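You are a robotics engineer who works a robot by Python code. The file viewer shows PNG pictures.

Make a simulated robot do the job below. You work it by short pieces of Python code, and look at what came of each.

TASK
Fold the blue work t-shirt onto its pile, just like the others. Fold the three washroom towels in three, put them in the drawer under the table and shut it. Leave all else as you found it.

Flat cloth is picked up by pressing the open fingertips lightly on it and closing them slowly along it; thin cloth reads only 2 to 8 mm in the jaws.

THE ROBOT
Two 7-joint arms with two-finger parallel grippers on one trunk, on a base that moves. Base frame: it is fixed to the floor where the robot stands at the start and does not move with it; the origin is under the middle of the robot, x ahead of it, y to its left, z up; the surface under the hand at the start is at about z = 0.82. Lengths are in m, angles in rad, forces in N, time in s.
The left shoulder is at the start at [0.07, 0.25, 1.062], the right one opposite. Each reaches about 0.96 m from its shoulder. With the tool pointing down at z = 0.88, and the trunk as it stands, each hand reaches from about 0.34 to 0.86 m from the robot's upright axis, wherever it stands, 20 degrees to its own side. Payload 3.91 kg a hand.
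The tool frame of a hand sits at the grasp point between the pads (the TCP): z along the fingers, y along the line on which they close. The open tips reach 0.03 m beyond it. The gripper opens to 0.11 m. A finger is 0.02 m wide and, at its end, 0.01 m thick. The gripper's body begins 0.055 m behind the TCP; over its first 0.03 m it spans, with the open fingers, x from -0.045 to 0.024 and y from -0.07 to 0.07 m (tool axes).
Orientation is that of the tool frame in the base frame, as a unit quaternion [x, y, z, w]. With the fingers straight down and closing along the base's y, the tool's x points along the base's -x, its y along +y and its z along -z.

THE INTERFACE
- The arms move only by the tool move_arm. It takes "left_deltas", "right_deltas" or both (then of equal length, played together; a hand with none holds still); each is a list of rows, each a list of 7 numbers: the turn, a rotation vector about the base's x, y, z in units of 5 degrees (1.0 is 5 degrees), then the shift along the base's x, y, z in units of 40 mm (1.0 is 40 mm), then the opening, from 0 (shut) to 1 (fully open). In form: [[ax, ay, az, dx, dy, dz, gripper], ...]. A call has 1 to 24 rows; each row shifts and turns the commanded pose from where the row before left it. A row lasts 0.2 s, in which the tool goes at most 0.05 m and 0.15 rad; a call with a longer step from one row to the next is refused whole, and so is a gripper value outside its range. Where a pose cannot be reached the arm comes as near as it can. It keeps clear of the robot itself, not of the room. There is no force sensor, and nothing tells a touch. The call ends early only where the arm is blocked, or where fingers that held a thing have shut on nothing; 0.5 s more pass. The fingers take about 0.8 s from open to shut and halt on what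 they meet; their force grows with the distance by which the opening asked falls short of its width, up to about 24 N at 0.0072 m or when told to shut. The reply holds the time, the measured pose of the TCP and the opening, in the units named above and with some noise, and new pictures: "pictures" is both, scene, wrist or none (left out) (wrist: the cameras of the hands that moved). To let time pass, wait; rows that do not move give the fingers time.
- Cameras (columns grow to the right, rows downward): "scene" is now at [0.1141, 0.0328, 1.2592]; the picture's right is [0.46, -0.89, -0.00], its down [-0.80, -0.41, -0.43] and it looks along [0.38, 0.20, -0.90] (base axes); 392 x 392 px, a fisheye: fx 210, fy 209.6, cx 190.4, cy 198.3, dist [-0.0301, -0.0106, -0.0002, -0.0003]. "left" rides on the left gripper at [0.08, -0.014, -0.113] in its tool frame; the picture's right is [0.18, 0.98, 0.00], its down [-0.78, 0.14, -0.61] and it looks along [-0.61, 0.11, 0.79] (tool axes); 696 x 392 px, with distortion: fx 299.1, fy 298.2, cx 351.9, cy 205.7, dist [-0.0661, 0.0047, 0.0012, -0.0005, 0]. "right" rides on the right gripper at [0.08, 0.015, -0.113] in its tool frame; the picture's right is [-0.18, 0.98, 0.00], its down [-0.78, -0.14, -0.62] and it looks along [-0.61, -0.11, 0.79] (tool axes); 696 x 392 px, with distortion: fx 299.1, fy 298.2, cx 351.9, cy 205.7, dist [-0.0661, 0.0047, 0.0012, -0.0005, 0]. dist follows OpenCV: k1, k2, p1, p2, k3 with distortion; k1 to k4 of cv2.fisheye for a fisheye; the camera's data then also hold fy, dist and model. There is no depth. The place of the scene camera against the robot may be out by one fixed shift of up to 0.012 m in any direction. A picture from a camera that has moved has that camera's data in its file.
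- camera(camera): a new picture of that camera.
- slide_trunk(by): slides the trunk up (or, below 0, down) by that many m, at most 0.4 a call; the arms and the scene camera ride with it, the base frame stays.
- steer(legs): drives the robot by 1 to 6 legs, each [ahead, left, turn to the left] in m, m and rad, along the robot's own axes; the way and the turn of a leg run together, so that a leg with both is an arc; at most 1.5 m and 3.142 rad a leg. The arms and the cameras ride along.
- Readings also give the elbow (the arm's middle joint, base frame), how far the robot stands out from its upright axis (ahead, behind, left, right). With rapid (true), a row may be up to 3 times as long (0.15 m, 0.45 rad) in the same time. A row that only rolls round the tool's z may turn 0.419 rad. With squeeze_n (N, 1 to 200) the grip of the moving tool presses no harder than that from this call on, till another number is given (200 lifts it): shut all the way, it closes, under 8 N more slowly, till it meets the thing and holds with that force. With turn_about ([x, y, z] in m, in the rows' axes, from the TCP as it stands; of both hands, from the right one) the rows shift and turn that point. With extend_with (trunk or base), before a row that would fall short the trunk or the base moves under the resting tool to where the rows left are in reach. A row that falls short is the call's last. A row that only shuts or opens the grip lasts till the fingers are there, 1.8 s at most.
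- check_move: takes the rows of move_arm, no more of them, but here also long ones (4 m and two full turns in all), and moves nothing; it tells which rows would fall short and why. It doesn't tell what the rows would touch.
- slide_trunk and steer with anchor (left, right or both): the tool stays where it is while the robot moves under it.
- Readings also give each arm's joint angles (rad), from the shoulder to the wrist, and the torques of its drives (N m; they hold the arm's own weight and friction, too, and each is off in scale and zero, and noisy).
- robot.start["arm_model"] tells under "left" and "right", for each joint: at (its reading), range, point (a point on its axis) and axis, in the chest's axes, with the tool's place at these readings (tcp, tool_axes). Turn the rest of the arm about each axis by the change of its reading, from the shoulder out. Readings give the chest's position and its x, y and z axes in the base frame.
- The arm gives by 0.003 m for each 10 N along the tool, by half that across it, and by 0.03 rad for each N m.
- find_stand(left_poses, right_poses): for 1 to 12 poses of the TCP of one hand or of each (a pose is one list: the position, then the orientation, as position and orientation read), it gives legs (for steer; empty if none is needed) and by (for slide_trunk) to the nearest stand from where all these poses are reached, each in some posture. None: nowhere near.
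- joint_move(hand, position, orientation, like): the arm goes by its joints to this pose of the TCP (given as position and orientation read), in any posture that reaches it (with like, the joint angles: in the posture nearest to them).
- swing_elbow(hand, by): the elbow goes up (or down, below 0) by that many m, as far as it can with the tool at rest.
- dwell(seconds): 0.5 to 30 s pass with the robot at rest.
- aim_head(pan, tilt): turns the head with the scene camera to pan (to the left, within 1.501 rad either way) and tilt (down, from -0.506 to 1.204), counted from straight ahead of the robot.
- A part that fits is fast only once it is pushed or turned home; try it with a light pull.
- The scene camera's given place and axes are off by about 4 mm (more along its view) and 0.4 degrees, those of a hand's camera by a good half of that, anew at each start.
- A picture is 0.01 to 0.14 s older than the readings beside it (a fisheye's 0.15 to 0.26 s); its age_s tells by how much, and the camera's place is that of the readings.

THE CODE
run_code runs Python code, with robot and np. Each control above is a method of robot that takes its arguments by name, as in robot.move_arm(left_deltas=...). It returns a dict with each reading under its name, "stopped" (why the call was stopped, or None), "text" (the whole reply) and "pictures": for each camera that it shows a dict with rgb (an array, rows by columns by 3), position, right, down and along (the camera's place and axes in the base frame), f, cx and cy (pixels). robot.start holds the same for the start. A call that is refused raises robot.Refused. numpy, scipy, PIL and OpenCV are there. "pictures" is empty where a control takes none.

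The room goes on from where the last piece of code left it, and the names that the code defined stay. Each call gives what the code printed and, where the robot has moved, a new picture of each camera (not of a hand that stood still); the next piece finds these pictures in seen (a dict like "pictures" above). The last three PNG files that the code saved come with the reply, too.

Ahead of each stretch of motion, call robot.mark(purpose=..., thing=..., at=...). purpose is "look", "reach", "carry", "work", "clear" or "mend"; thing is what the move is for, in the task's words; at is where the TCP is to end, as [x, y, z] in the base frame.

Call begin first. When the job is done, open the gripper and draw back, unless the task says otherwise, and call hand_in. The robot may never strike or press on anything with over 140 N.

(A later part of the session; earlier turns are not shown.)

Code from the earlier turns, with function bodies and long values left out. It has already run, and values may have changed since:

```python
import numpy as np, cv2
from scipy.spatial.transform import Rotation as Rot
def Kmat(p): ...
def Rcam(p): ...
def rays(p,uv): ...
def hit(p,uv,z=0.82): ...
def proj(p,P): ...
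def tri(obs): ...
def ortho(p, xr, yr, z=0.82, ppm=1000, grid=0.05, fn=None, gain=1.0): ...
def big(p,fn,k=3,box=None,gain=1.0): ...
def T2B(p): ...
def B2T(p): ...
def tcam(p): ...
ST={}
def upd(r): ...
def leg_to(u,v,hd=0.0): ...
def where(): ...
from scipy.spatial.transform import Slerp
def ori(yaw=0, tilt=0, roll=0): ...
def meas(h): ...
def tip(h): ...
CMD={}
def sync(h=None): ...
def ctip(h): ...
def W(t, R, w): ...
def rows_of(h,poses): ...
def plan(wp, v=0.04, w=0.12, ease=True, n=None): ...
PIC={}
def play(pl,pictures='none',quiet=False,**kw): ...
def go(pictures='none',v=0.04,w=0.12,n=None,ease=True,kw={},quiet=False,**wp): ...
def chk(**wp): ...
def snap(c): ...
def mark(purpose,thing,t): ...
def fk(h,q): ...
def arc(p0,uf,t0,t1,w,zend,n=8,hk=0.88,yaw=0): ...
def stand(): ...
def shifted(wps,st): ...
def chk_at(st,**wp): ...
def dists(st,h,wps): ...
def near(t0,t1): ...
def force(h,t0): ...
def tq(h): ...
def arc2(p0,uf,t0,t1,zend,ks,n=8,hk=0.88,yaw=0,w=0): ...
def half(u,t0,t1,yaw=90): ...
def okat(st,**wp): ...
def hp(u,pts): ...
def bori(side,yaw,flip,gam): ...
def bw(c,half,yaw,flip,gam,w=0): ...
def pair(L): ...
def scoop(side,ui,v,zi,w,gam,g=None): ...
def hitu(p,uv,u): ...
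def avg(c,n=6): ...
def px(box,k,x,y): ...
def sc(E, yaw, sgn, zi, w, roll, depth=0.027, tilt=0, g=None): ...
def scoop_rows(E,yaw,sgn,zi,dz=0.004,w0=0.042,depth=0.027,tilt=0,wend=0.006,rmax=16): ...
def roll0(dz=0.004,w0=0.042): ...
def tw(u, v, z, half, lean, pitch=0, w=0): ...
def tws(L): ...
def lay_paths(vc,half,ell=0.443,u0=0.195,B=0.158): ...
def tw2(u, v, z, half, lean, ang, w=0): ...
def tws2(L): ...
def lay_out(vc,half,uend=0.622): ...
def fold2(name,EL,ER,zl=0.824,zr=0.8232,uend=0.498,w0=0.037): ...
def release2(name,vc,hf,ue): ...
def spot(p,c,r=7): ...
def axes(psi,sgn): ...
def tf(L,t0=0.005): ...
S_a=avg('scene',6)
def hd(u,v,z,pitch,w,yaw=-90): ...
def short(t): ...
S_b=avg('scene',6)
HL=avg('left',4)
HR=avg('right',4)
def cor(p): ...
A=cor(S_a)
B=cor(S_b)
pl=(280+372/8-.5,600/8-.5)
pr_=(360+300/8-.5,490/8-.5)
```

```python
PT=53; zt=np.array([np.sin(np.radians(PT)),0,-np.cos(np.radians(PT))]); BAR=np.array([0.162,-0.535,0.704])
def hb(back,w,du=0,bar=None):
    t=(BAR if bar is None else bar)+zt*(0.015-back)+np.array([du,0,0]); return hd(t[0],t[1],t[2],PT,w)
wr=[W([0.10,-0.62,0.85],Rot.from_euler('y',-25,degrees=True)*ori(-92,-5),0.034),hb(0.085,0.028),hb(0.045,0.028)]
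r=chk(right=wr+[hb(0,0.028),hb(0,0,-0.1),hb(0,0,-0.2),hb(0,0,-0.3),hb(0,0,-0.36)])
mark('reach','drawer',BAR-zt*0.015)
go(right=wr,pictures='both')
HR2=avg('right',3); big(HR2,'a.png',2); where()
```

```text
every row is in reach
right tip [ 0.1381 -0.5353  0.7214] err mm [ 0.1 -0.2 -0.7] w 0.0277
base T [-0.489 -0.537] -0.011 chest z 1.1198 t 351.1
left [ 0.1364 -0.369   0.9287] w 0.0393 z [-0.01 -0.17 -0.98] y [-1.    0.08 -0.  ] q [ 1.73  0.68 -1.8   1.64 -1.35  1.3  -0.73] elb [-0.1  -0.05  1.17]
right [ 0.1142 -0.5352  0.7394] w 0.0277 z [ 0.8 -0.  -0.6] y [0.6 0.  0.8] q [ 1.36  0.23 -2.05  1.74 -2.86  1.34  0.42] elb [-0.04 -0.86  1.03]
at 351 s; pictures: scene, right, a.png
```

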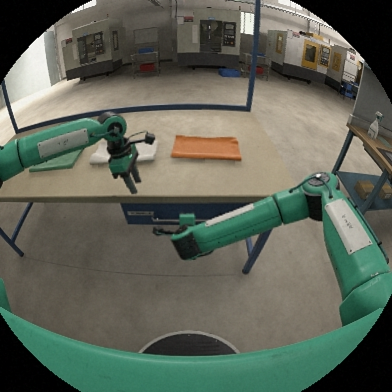

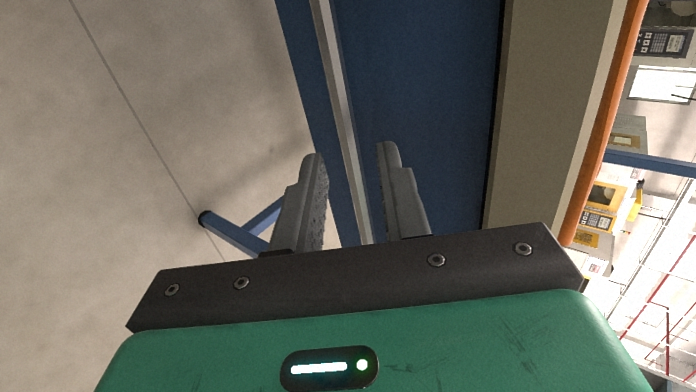

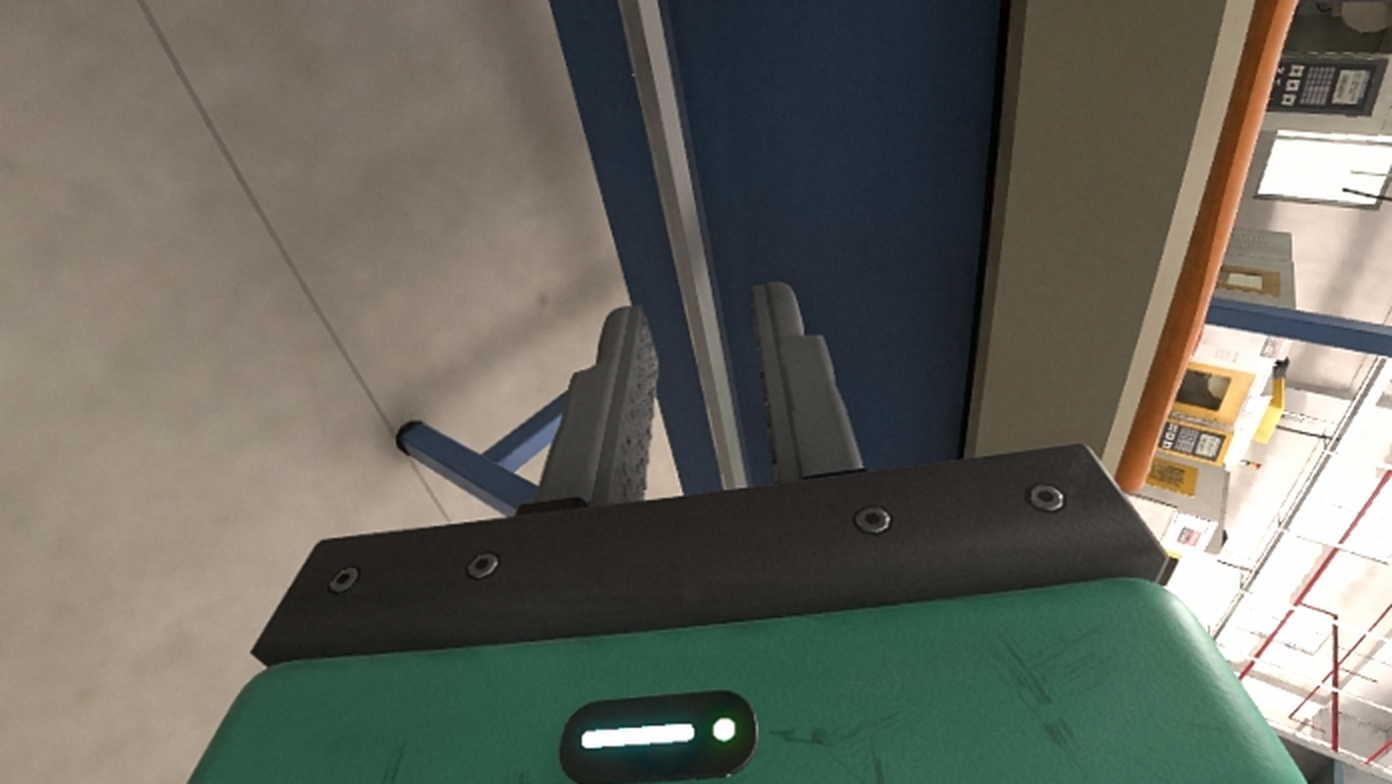

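```python
pts=hitu(HR2,[(323.5,0),(351,150),(368,240)],0.162); print(np.round(pts,4))
print('front edges',np.round(hitu(HR2,[(275,0),(311,145),(499,30),(484,200)],0.193),4))
BAR[2]=float(np.clip(pts[1,2],0.699,0.709)); print(BAR)
go(right=[hb(0,0.028)],v=0.018)
t0=tq('right')
mark('work','drawer',BAR-zt*0.015+np.array([-0.3,0,0]))
play({'right':[hb(0,0)]*2})
print('F',np.round(force('right',t0),1))
if ST['right_grip_width']>0.006:
    go(right=[hb(0,0,-0.05)],v=0.012,pictures='both')
    print('F',np.round(force('right',t0),1))
    big(PIC['right'],'a.png',2)
```

```text
[[ 0.162  -0.4603  0.7042]
 [ 0.162  -0.5436  0.7022]
 [ 0.162  -0.6262  0.7011]]
front edges [[ 0.193  -0.456   0.6336]
 [ 0.193  -0.5678  0.6282]
 [ 0.193  -0.484   0.778 ]
 [ 0.193  -0.5825  0.7788]]
[ 0.162      -0.535       0.70222997]
right tip [ 0.1737 -0.5359  0.6925] err mm [-0.3 -0.8 -0.8] w 0.0277
right tip [ 0.1735 -0.5362  0.6924] err mm [-0.5 -1.1 -0.9] w 0.0118
F [ 1.2  2.1 -1.3]
right tip [ 0.1292 -0.5354  0.6924] err mm [ 5.1 -0.3 -1.1] w 0.0118
F [13.7  5.9 -2.1]
at 355 s; pictures: scene, right, a.png
```

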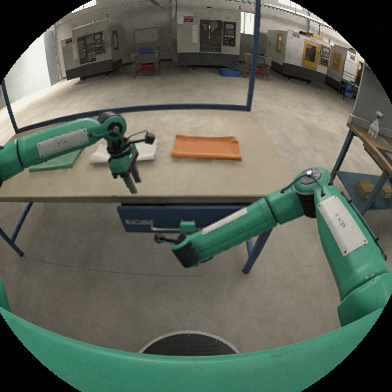

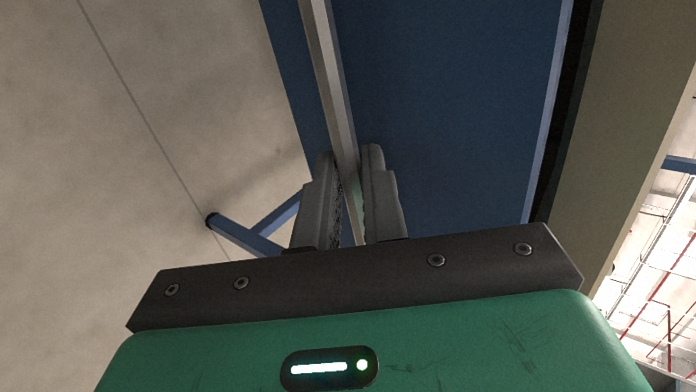

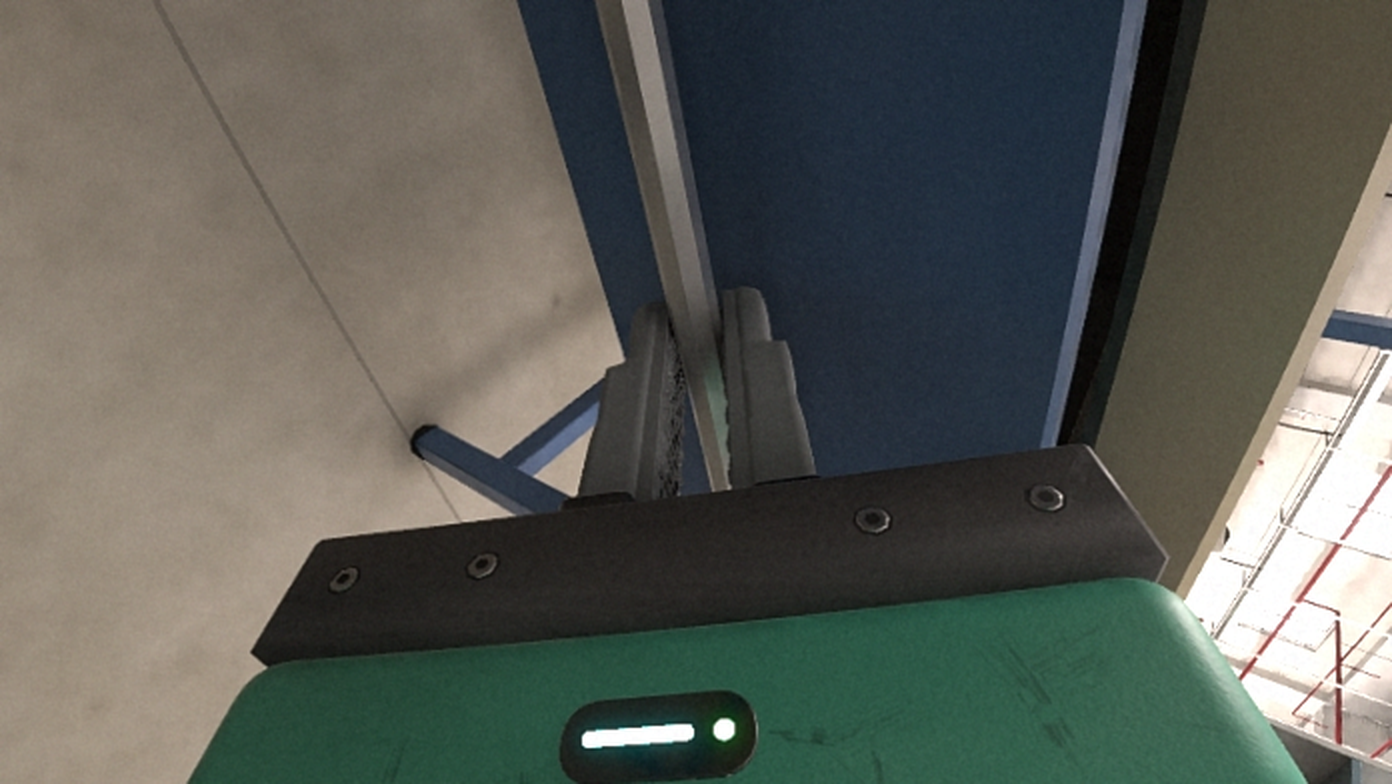

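```python
go(right=[hb(0,0,-0.23)],v=0.024,pictures='both')
S_c=avg('scene',5); big(S_c,'a.png',5,box=(90,160,290,290),gain=1.5); big(avg('left',2),'b.png',2,gain=1.2)
```

```text
right tip [-0.0508 -0.5329  0.6907] err mm [ 5.1  2.  -2.7] w 0.0118
at 357 s; pictures: scene, right, a.png, b.png
```

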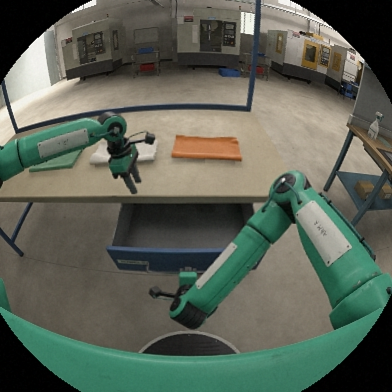

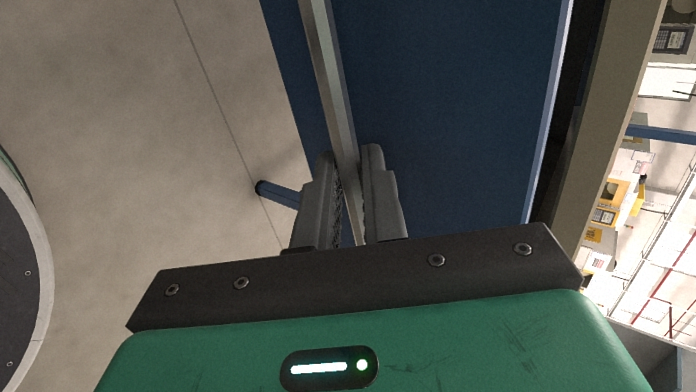

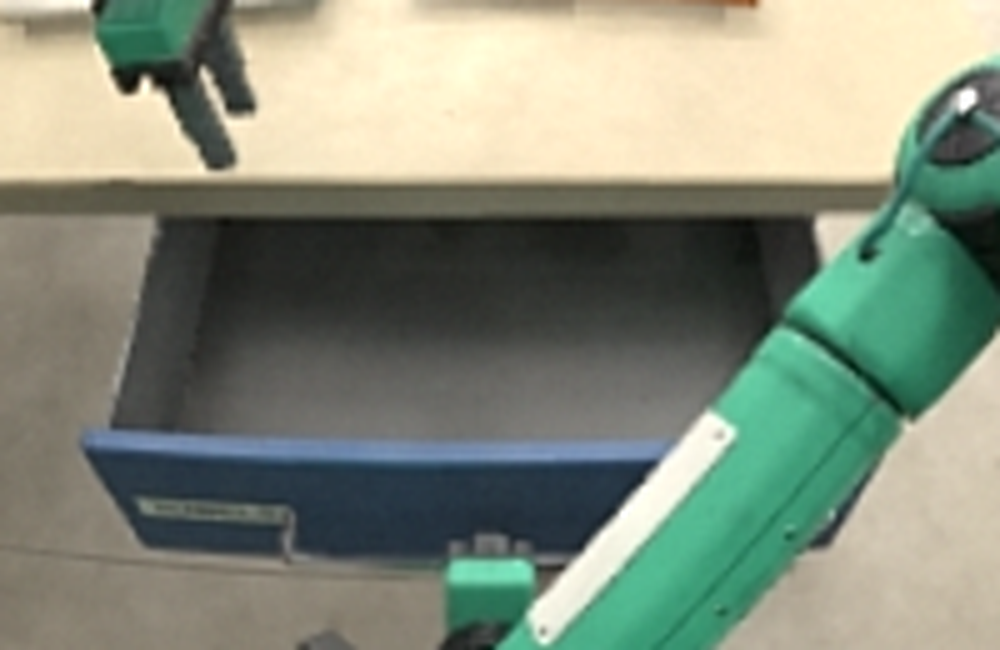

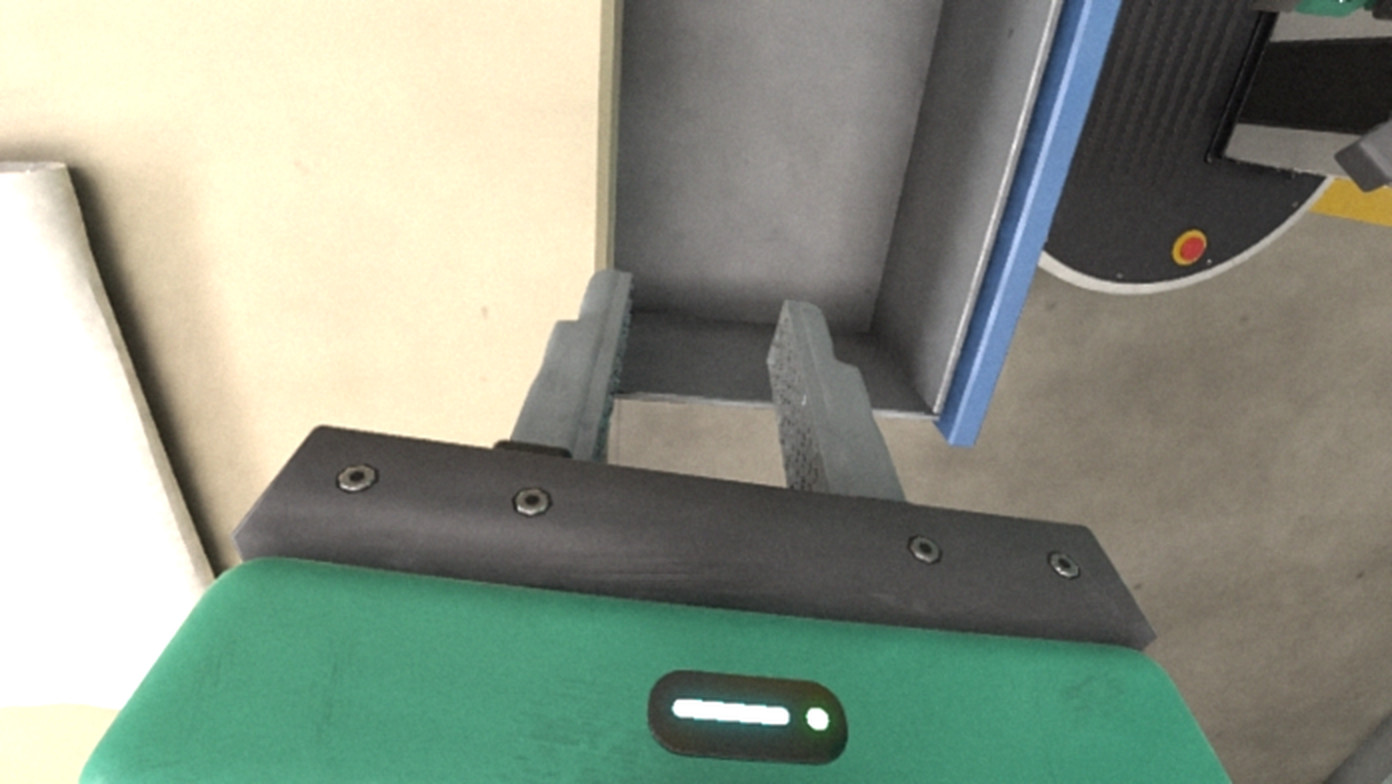

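```python
HL3=PIC['left']
go(right=[hb(0,0,-0.262)],v=0.014); e=(tip('right')-ctip('right'))[0]
if e<0.0075:
    go(right=[hb(0,0,-0.292)],v=0.012,pictures='both')
S_d=avg('scene',5); big(S_d,'a.png',5,box=(90,160,290,310),gain=1.6); HL4=avg('left',3); big(HL4,'b.png',2,gain=1.2)
```

```text
right tip [-0.0824 -0.5325  0.6906] err mm [ 5.4  2.4 -2.8] w 0.0118
right tip [-0.1124 -0.5321  0.6902] err mm [ 5.4  2.7 -3.2] w 0.0118
at 359 s; pictures: scene, right, a.png, b.png
```

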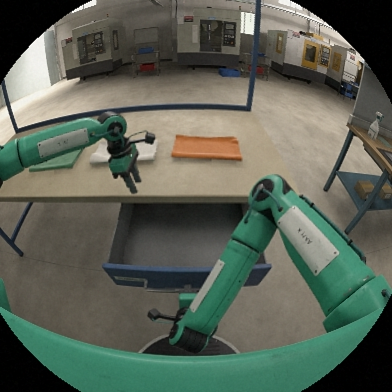

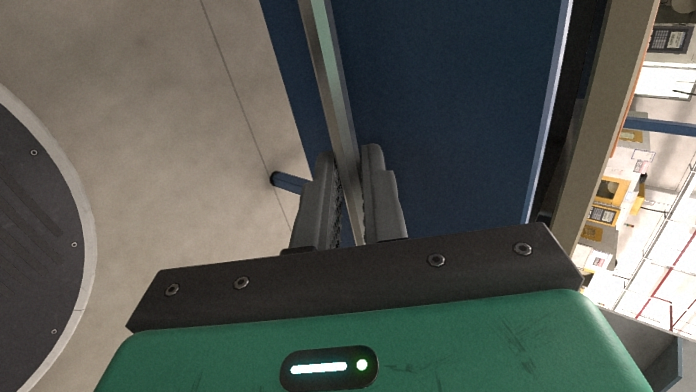

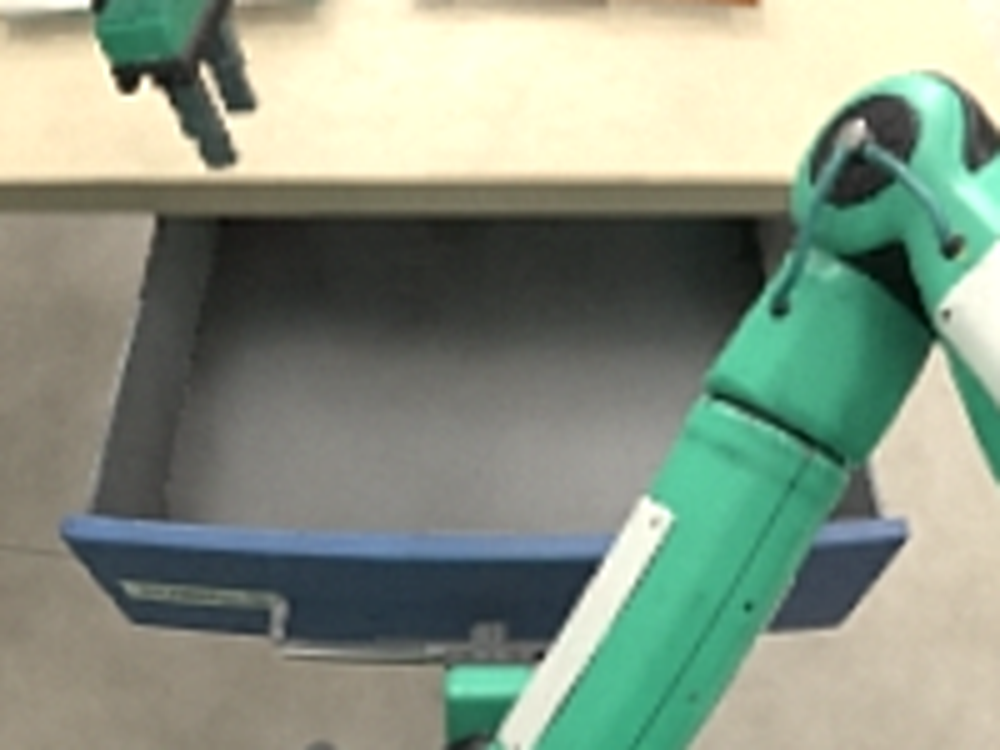

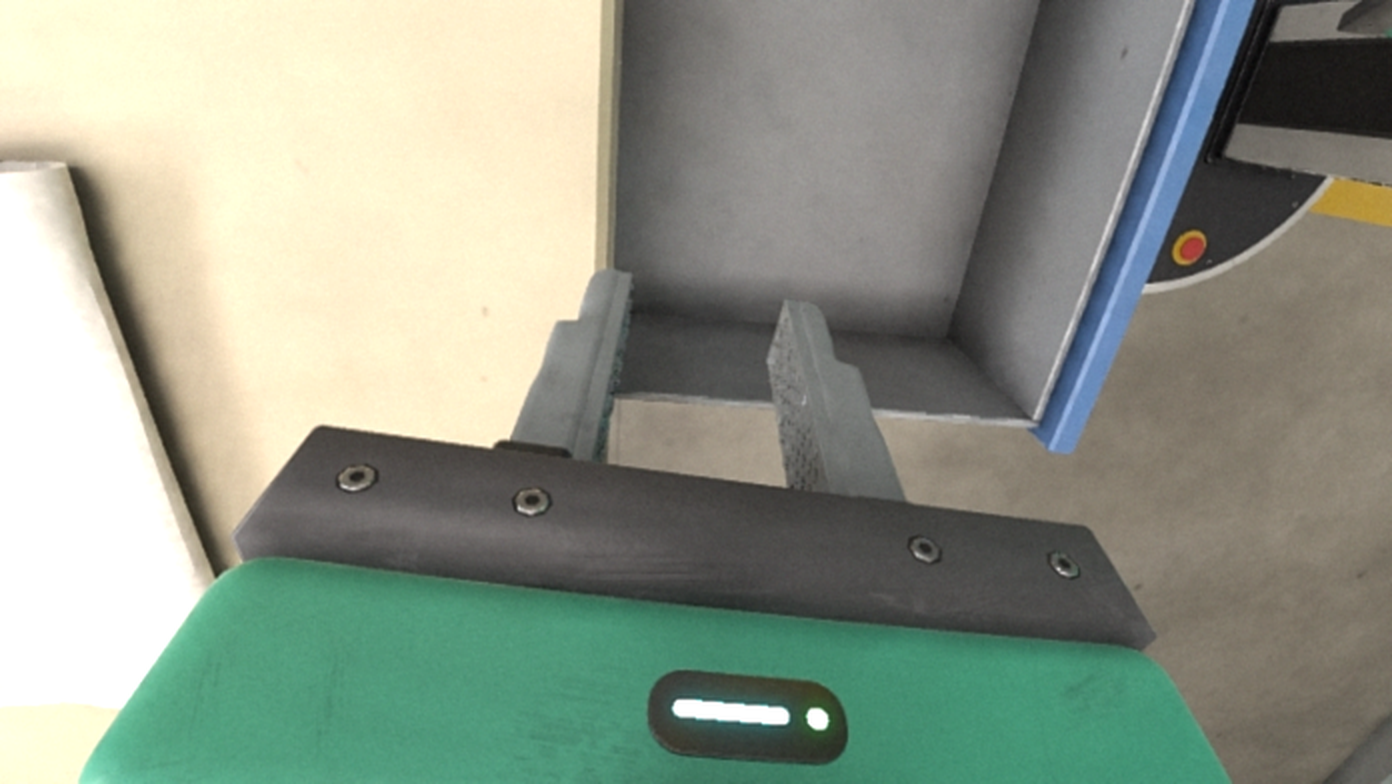

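```python
def shiftcam(p,d):
    q=dict(p); q['position']=np.array(p['position'])+np.array(d); return q
H3=shiftcam(HL3,[-0.0616,0,0])
print('floor corner',tri([(H3,(435.5,166)),(HL4,(474.3,168.5))]))
print('rim corner',tri([(H3,(467.5,206)),(HL4,(516.5,210))]))
print('front top corner',tri([(H3,(486,222.5)),(HL4,(535.5,226))]))
D=cor(S_d)
for z in (0.635,0.645): print(z,np.round(hit(D,[(90+167/5-.5,160+500/5-.5),(90+218/5-.5,160+225/5-.5),(90+757/5-.5,160+225/5-.5)],z),3).tolist())
print('rim',np.round(hit(D,[(90+92/5-.5,160+517/5-.5),(90+880/5-.5,160+517/5-.5),(90+160/5-.5,160+220/5-.5)],0.765),3).tolist())
print('front top',np.round(hit(D,[(90+62/5-.5,160+530/5-.5),(90+905/5-.5,160+530/5-.5)],0.778),3).tolist())
for z in (0.2,0.3,0.4): print('column foot',z,np.round(hit(HL4,[(612,78),(634,8)],z),3).tolist())
where()
```

```text
floor corner (array([-0.06378404, -0.28890736,  0.64272326]), [0.0009263533091220261, 0.0009263533091220575])
rim corner (array([-0.06956868, -0.28392342,  0.76016605]), [0.00044018050485421597, 0.0004401805048543472])
front top corner (array([-0.08751898, -0.27390662,  0.77759218]), [0.0003798040507572895, 0.00037980405075729797])
0.635 [[0.016, -0.284, 0.635], [0.304, -0.28, 0.635], [0.301, -0.781, 0.635]]
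0.645 [[0.011, -0.288, 0.645], [0.295, -0.283, 0.645], [0.292, -0.778, 0.645]]
rim [[-0.066, -0.283, 0.765], [-0.067, -0.78, 0.765], [0.191, -0.279, 0.765]]
front top [[-0.083, -0.27, 0.778], [-0.083, -0.789, 0.778]]
column foot 0.2 [[-0.623, -0.452, 0.2], [-0.608, -0.63, 0.2]]
column foot 0.3 [[-0.533, -0.449, 0.3], [-0.519, -0.607, 0.3]]
column foot 0.4 [[-0.443, -0.446, 0.4], [-0.431, -0.583, 0.4]]
base T [-0.489 -0.537] -0.011 chest z 1.1192 t 359.2
left [ 0.1369 -0.368   0.9282] w 0.0393 z [-0.01 -0.17 -0.98] y [-1.    0.08 -0.  ] q [ 1.73  0.68 -1.8   1.64 -1.35  1.3  -0.72] elb [-0.1  -0.05  1.17]
right [-0.1365 -0.5323  0.7081] w 0.0118 z [ 0.8   0.01 -0.6 ] y [ 0.6  -0.01  0.8 ] q [ 1.32 -0.1  -2.42  2.13 -2.81  1.87  1.01] elb [-0.04 -0.73  1.01]
at 359 s; pictures: none, as the robot has not moved
```

```python
def ends(c,ang,z,half,roll,w=0,tilt=0,wr=None):
    # both hands at the short ends of a folded towel with centre c(u,v), turned by ang (deg); roll>0: fingers point inward
    a=np.radians(ang); t=np.array([-np.sin(a),np.cos(a),0]); p=np.array([c[0],c[1],z])
    return W(p+t*half,ori(ang,tilt,-roll),w),W(p-t*half,ori(ang,tilt,roll),w if wr is None else wr)
def endss(L):
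    x=[ends(*a) for a in L]; return dict(left=[a[0] for a in x],right=[a[1] for a in x])
cO=(0.461,-0.62); cD=(0.05,-0.532)
seq=[(cO,-3.5,0.92,0.15,5,0.04),(cO,-3.5,0.825,0.14,12,0.04),(cO,-3.5,0.83,0.125,30),(cO,-3.5,0.93,0.127,25),((0.25,-0.57),-2,0.93,0.127,20),(cD,0,0.90,0.127,15),(cD,0,0.76,0.127,12),(cD,0,0.655,0.127,10),(cD,0,0.66,0.15,5,0.04),(cD,0,0.9,0.15,5,0.04)]
for st in [(-0.27,-0.58,0,1.12),(-0.27,-0.56,0,1.15),(-0.30,-0.57,0,1.12),(-0.27,-0.56,0,1.2),(-0.33,-0.57,0,1.12)]:
    print(st,okat(np.array(st),**endss(seq))[:400])
```

```text
(-0.27, -0.58, 0, 1.12) left hand would fall short: row 6, 7, 10 (row 6: joint 4 at its end (1 is at the shoulder); short by 0.027 m and 0.017 rad; the last pose is in reach with the trunk moved by -0.15 m; with extend_with the robot looks for a place from which the rows are in reach)
right hand would fall short: row 6 (row 6: joint 4 at its end (1 is at the shoulder); short by 0.006 m and 0.0 rad; another posture of the
(-0.27, -0.56, 0, 1.15) left hand would fall short: row 6, 7, 10 (row 6: joint 4 at its end (1 is at the shoulder); short by 0.022 m and 0.017 rad; the last pose is in reach with the trunk moved by 0.1 m; with extend_with the robot looks for a place from which the rows are in reach)
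right hand would fall short: row 6, 10 (row 6: joint 4 at its end (1 is at the shoulder); short by 0.011 m and 0.0 rad; the last pose is in 
(-0.3, -0.57, 0, 1.12) every row is in reach
(-0.27, -0.56, 0, 1.2) left hand would fall short: row 6, 10 (row 6: joint 4 at its end (1 is at the shoulder); short by 0.01 m and 0.0 rad; the last pose is in reach with the trunk moved by 0.05 m; with extend_with the robot looks for a place from which the rows are in reach)
(-0.33, -0.57, 0, 1.12) every row is in reach
at 359 s; pictures: scene
```

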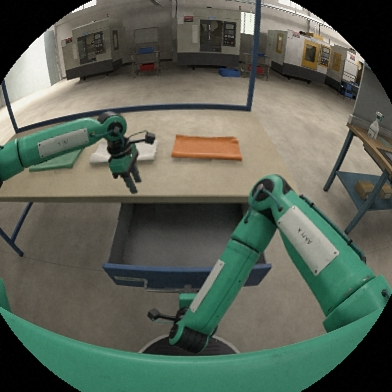

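```python
stO=np.array([-0.315,-0.57]); d=stO-stand()[:2]
cH=(cO[0]-d[0],cO[1]-d[1]); hl,hr=ends(cH,-3.5,0.925,0.15,5,0.045,tilt=5)
du=-0.2868
wr=[hb(0.04,0.03,du),hd(-0.15,-0.575,0.81,40,0.035),W([-0.07,-0.66,0.905],Rot.from_euler('y',-18,degrees=True)*ori(-62,0),0.04),hr]
pl,Rl,gl=CMD['left']; sl=Slerp([0,1],Rot.concatenate([Rl,hl[1]]))
wl=[(pl+(hl[0]-pl)*f,sl(f),gl) for f in (0.05,0.25,0.55)]+[hl]
r=chk(left=wl,right=wr)
if 'every row' in r['text']:
    mark('clear','drawer',[-0.15,-0.575,0.83])
    play({'right':[hb(0,0.03,du)]},quiet=True)
    go(left=wl,right=wr,v=0.04)
    where()
```

```text
right hand would fall short: row 2, 3, 4 (row 2: the arm would meet the robot's body; short by 0.079 m and 0.175 rad; another posture of the arm reaches the last pose; with extend_with the robot looks for a place from which the rows are in reach)
at 359 s; pictures: scene
```

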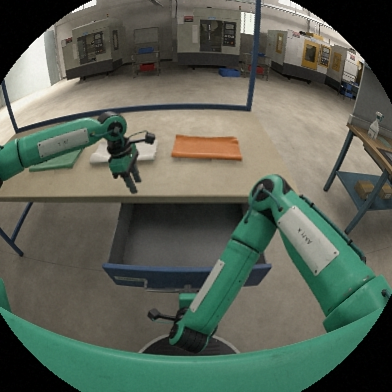

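```python
for cand in [[hb(0.032,0.03,du),hd(-0.138,-0.545,0.76,32,0.033),W([-0.09,-0.60,0.85],Rot.from_euler('y',-8,degrees=True)*ori(-78,0),0.04),W([0.05,-0.68,0.91],ori(-45,3),0.043),hr],
             [hb(0.032,0.03,du),hd(-0.135,-0.54,0.745,25,0.033),W([-0.09,-0.56,0.83],Rot.from_euler('y',0,degrees=True)*ori(-80,0),0.04),W([0.05,-0.65,0.90],ori(-45,3),0.043),hr]]:
    wl=[(pl+(hl[0]-pl)*f,sl(f),gl) for f in (0.03,0.15,0.38,0.68)]+[hl]
    P=plan(dict(left=wl,right=cand)); n=len(P['left']); idx=np.unique(np.linspace(0,n-1,min(n,24)).round().astype(int))
    r=chk(left=[P['left'][i] for i in idx],right=[P['right'][i] for i in idx])
    if 'every row' in r['text']:
        mark('clear','drawer',[0.29,-0.74,0.955])
        play({'right':[hb(0,0.03,du)]},quiet=True)
        go(left=wl,right=cand,v=0.04); where(); break
```

```text
every row is in reach
left tip [ 0.2969 -0.4367  0.9251] err mm [0.2 0.2 0.1] w 0.0454
right tip [ 0.279  -0.7374  0.9239] err mm [ 0.7 -1.  -1.1] w 0.0448
base T [-0.489 -0.537] -0.011 chest z 1.1203 t 365.2
left [ 0.2944 -0.4341  0.9549] w 0.0454 z [ 0.08 -0.09 -0.99] y [ 0.05  0.99 -0.08] q [ 1.67  0.27 -1.71  0.95 -1.41  1.41 -2.52] elb [-0.03 -0.2   1.16]
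right [ 0.2762 -0.7399  0.9537] w 0.0448 z [ 0.09  0.08 -0.99] y [0.06 0.99 0.09] q [ 1.72  0.47 -1.8   1.11 -1.36  1.36 -2.47] elb [-0.06 -0.95  1.17]
at 365 s; pictures: scene, right, left
```

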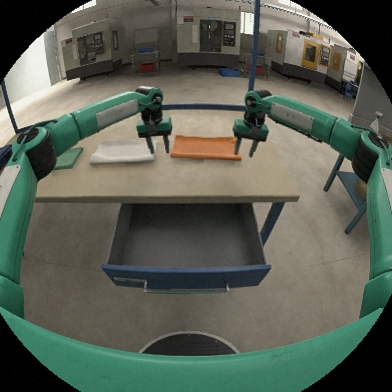

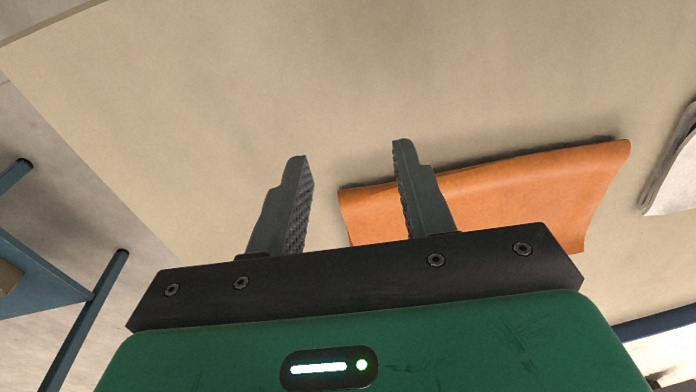

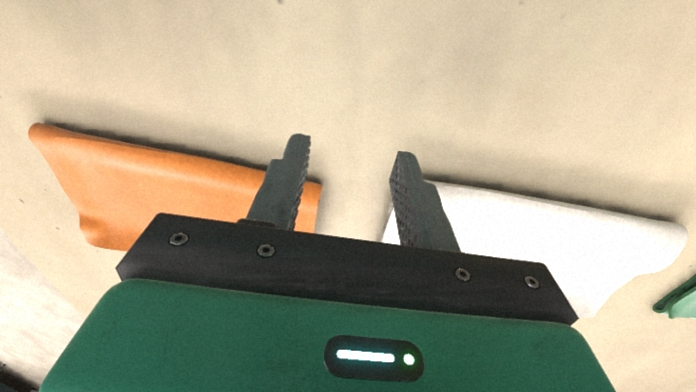

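```python
L0=tcam(seen['left']); R0=tcam(seen['right'])
mark('reach','orange towel',[0.47,-0.47,0.955])
r=upd(robot.steer(legs=[leg_to(*stO,0.0)])); sync(); where()
L1=avg('left',3);R1=avg('right',3); S_e=avg('scene',4)
ortho(L1,(0.33,0.60),(-0.56,-0.36),z=0.835,ppm=3200,grid=0.02,fn='a.png')
ortho(R1,(0.33,0.60),(-0.87,-0.67),z=0.835,ppm=3200,grid=0.02,fn='b.png')
big(S_e,'c.png',2.5,gain=1.2)
```

```text
base T [-0.314 -0.565] 0.006 chest z 1.1205 t 367.1
left [ 0.4661 -0.456   0.9572] w 0.0454 z [ 0.09 -0.09 -0.99] y [ 0.04  1.   -0.09] q [ 1.67  0.27 -1.71  0.96 -1.42  1.41 -2.51] elb [ 0.14 -0.23  1.16]
right [ 0.4522 -0.7618  0.9569] w 0.0448 z [ 0.09  0.08 -0.99] y [0.05 0.99 0.09] q [ 1.73  0.47 -1.8   1.11 -1.36  1.36 -2.46] elb [ 0.12 -0.98  1.17]
at 367 s; pictures: scene, right, left, a.png, b.png, c.png
```

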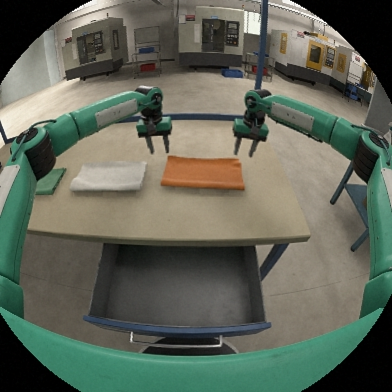

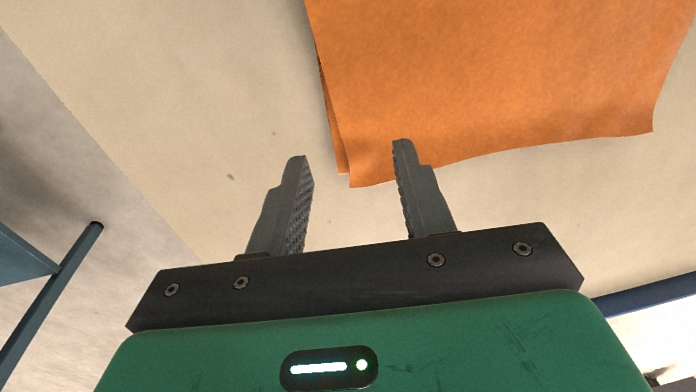

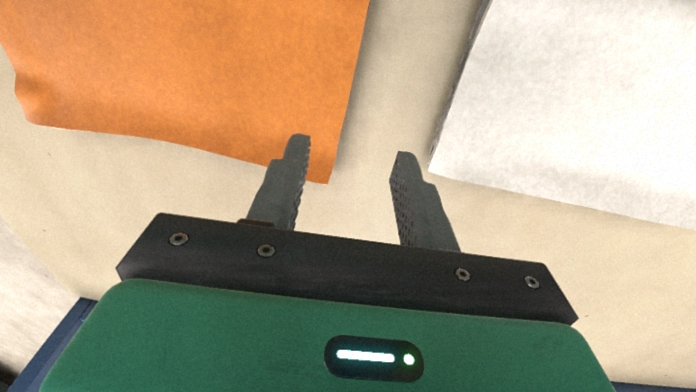

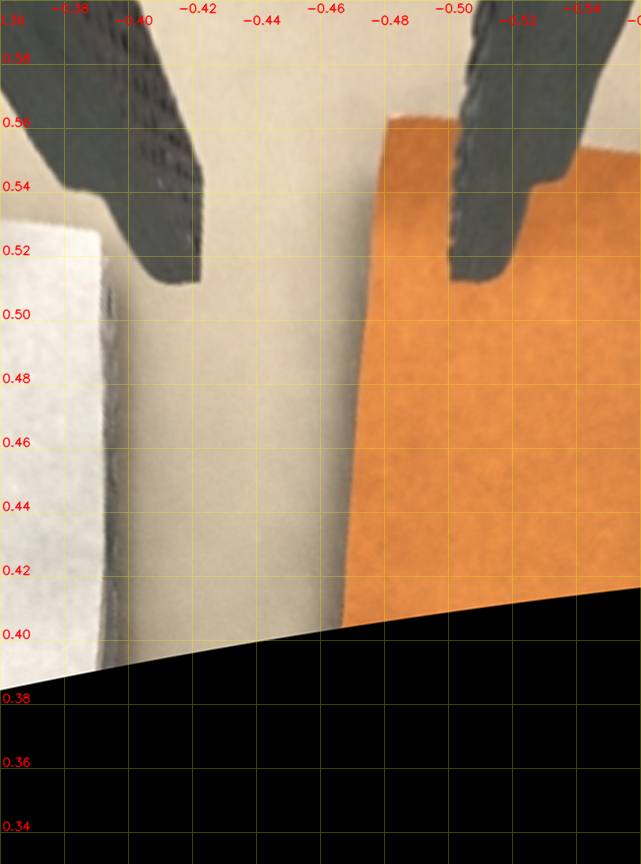

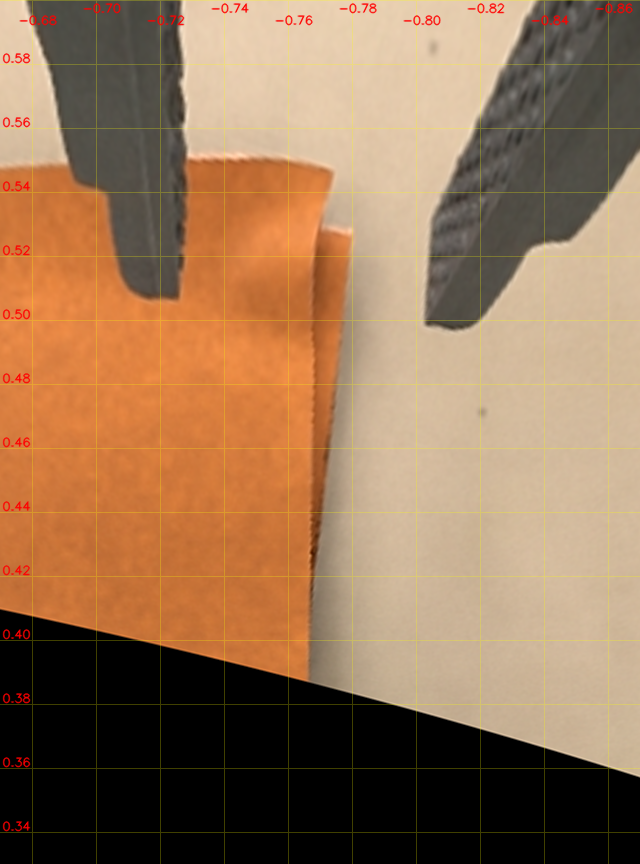

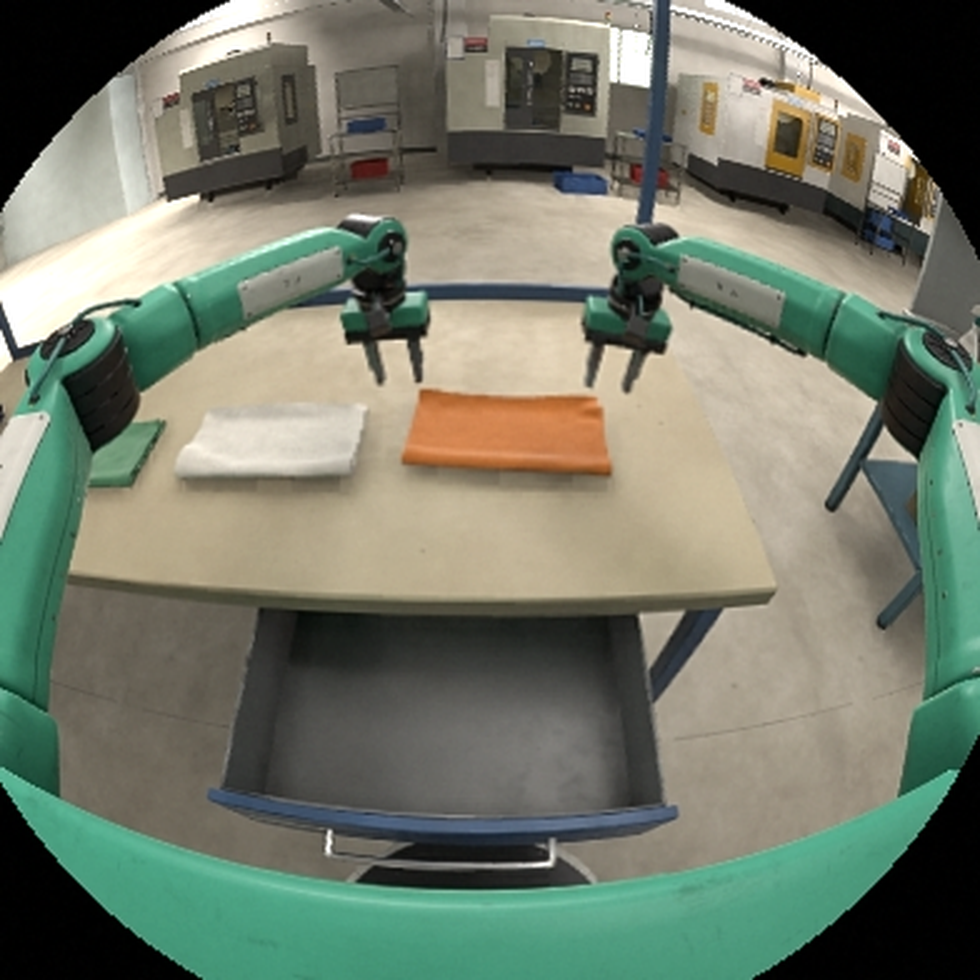

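```python
DZ=0.009; W0=0.046; DEP=0.034
def rl(w,dz=DZ,rmax=27): return min(rmax,np.degrees(np.arcsin(min(1,dz/(w+0.005)))))
def st_pose(E,ang,sgn,zi,w=W0,tilt=2,g=None): return sc(E,ang,sgn,zi,w,rl(w),DEP,tilt,g)
def st_rows(E,ang,sgn,zi):
    ws=np.linspace(W0,0.012,8)[1:]
    o=[st_pose(E,ang,sgn,zi,w,g=(0 if i==len(ws)-1 else None)) for i,w in enumerate(ws)]
    return o+[o[-1]]
def set_down(name,EL,aL,ER,aR,zl,zr):
    mark('reach',name,[EL[0],EL[1],0.862])
    go(left=[st_pose(EL,aL,-1,0.868),st_pose(EL,aL,-1,zl)],right=[st_pose(ER,aR,1,0.868),st_pose(ER,aR,1,zr)],v=0.022,pictures='wrist')
    big(PIC['left'],'a.png',4,box=(220,40,520,260));big(PIC['right'],'b.png',4,box=(200,40,500,260))
    for h,s in(('left',1),('right',-1)):
        p,R=meas(h); y=R.apply([0,s,0])*ST[h+'_grip_width']/2; print(h,'outer',np.round(tip(h)+y,4),'inner',np.round(tip(h)-y,4))
EL=np.array([0.477,-0.4715]); ER=np.array([0.455,-0.7695]); aL,aR=-4,-4; zl=zr=0.8335
set_down('orange towel',EL,aL,ER,aR,zl,zr)
```

```text
left tip [ 0.4789 -0.4831  0.8325] err mm [ 2.6 -0.3  3. ] w 0.0449
right tip [ 0.4578 -0.7589  0.8299] err mm [ 2.  -0.8  0.4] w 0.0448
left outer [ 0.4804 -0.4611  0.8285] inner [ 0.4774 -0.5052  0.8365]
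right outer [ 0.4564 -0.7808  0.8259] inner [ 0.4592 -0.7369  0.834 ]
at 369 s; pictures: scene, right, left, a.png, b.png
```

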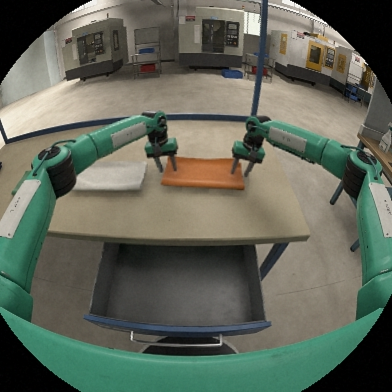

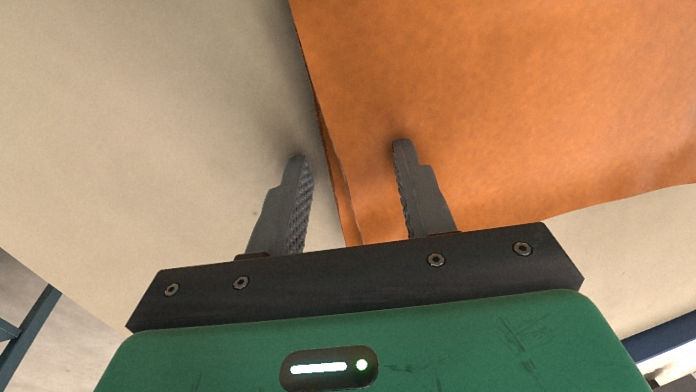

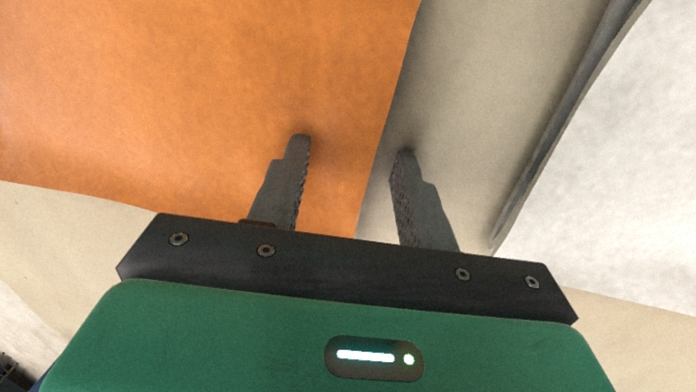

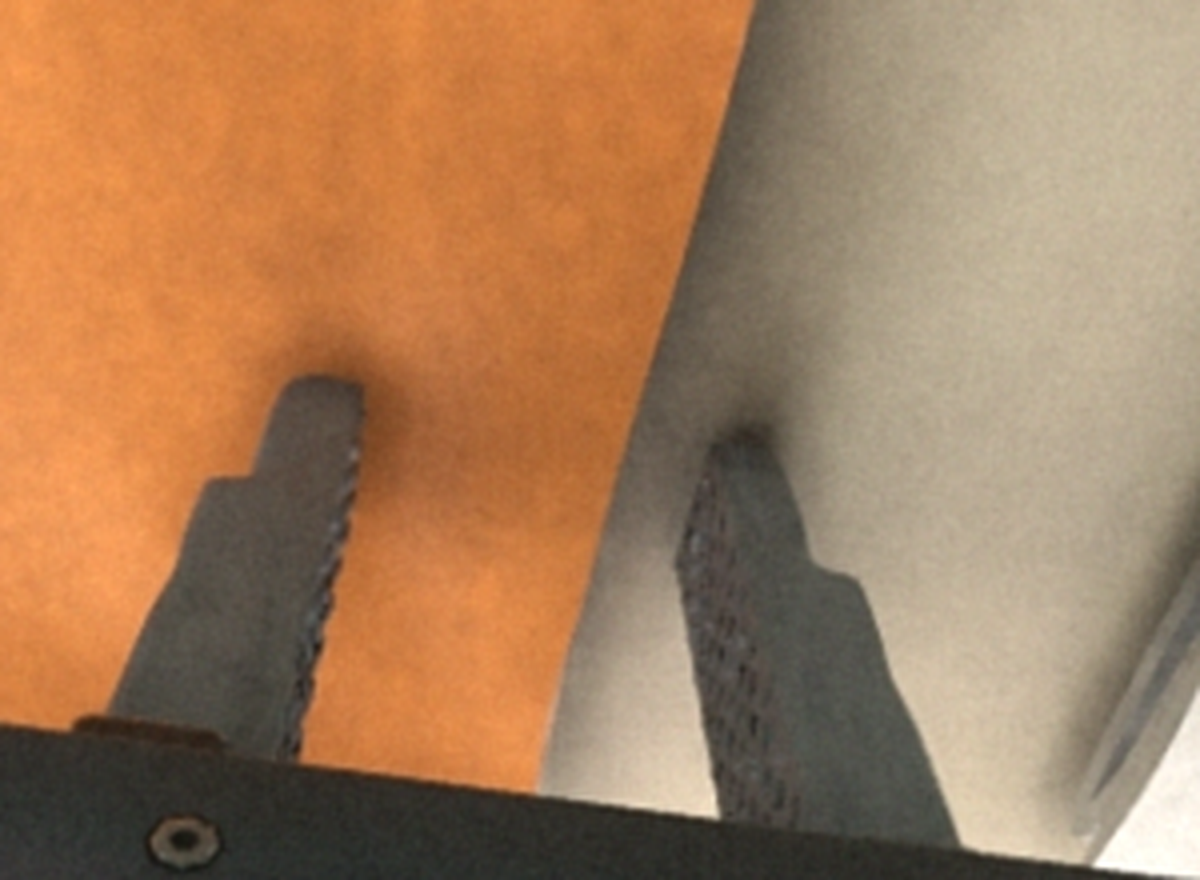

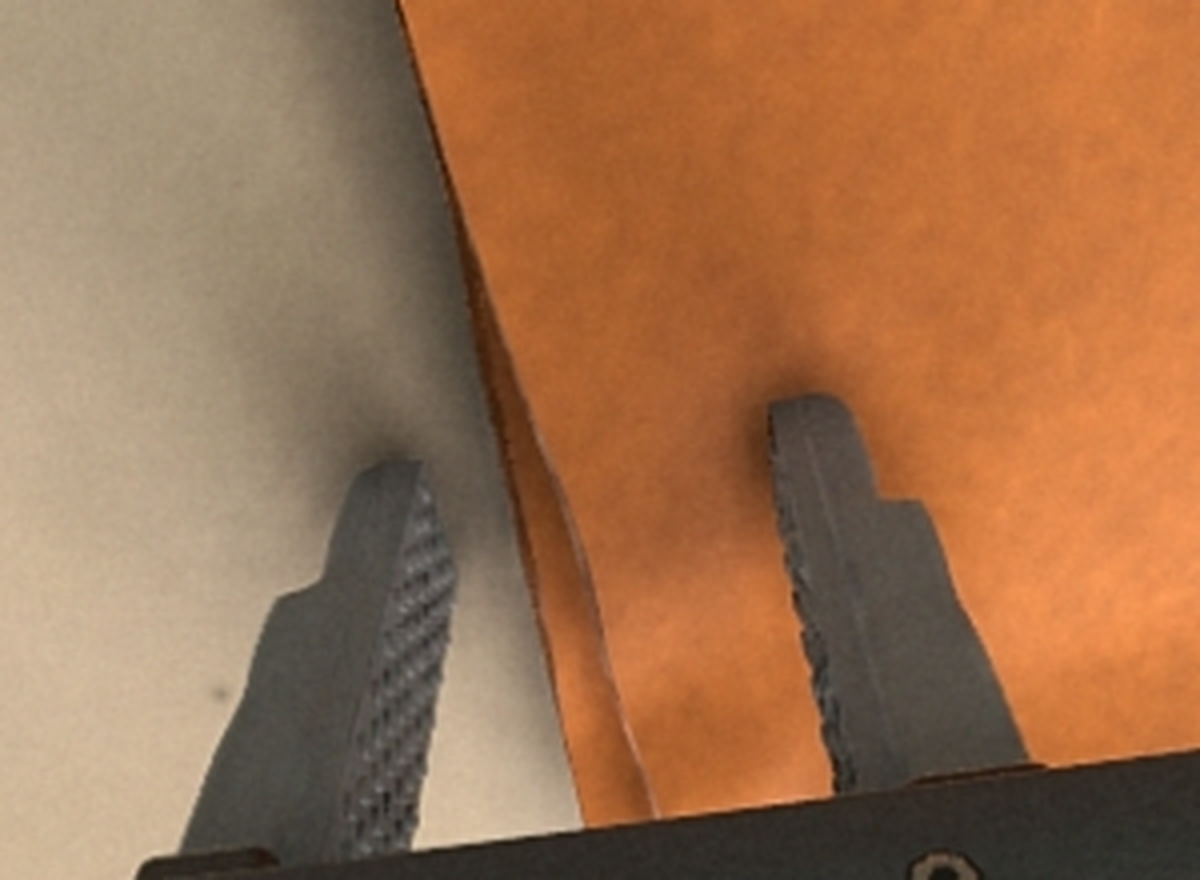

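```python
DZ=0.0075
def rl(w,rmax=25): return min(rmax,np.degrees(np.arcsin(min(1,DZ/(w+0.005)))))
zl,zr=0.831,0.8265
mark('reach','orange towel',[0.477,-0.50,0.86])
play({'left':[st_pose(EL,aL,-1,zl)],'right':[st_pose(ER,aR,1,zr)]})
RL,RR=st_rows(EL,aL,-1,zl),st_rows(ER,aR,1,zr)
play({'left':RL[:4],'right':RR[:4]},pictures='wrist')
big(PIC['left'],'a.png',4,box=(220,40,520,260));big(PIC['right'],'b.png',4,box=(200,40,500,260))
```

```text
left tip [ 0.4786 -0.4833  0.8315] err mm [ 2.3 -0.3  3.8] w 0.0448
right tip [ 0.458  -0.7587  0.8287] err mm [ 2.3 -0.4  5.6] w 0.0447
left tip [ 0.4773 -0.4904  0.832 ] err mm [1.7 1.9 4.2] w 0.0269
right tip [ 0.4586 -0.751   0.8291] err mm [ 2.1 -2.4  5.8] w 0.0251
at 371 s; pictures: scene, right, left, a.png, b.png
```

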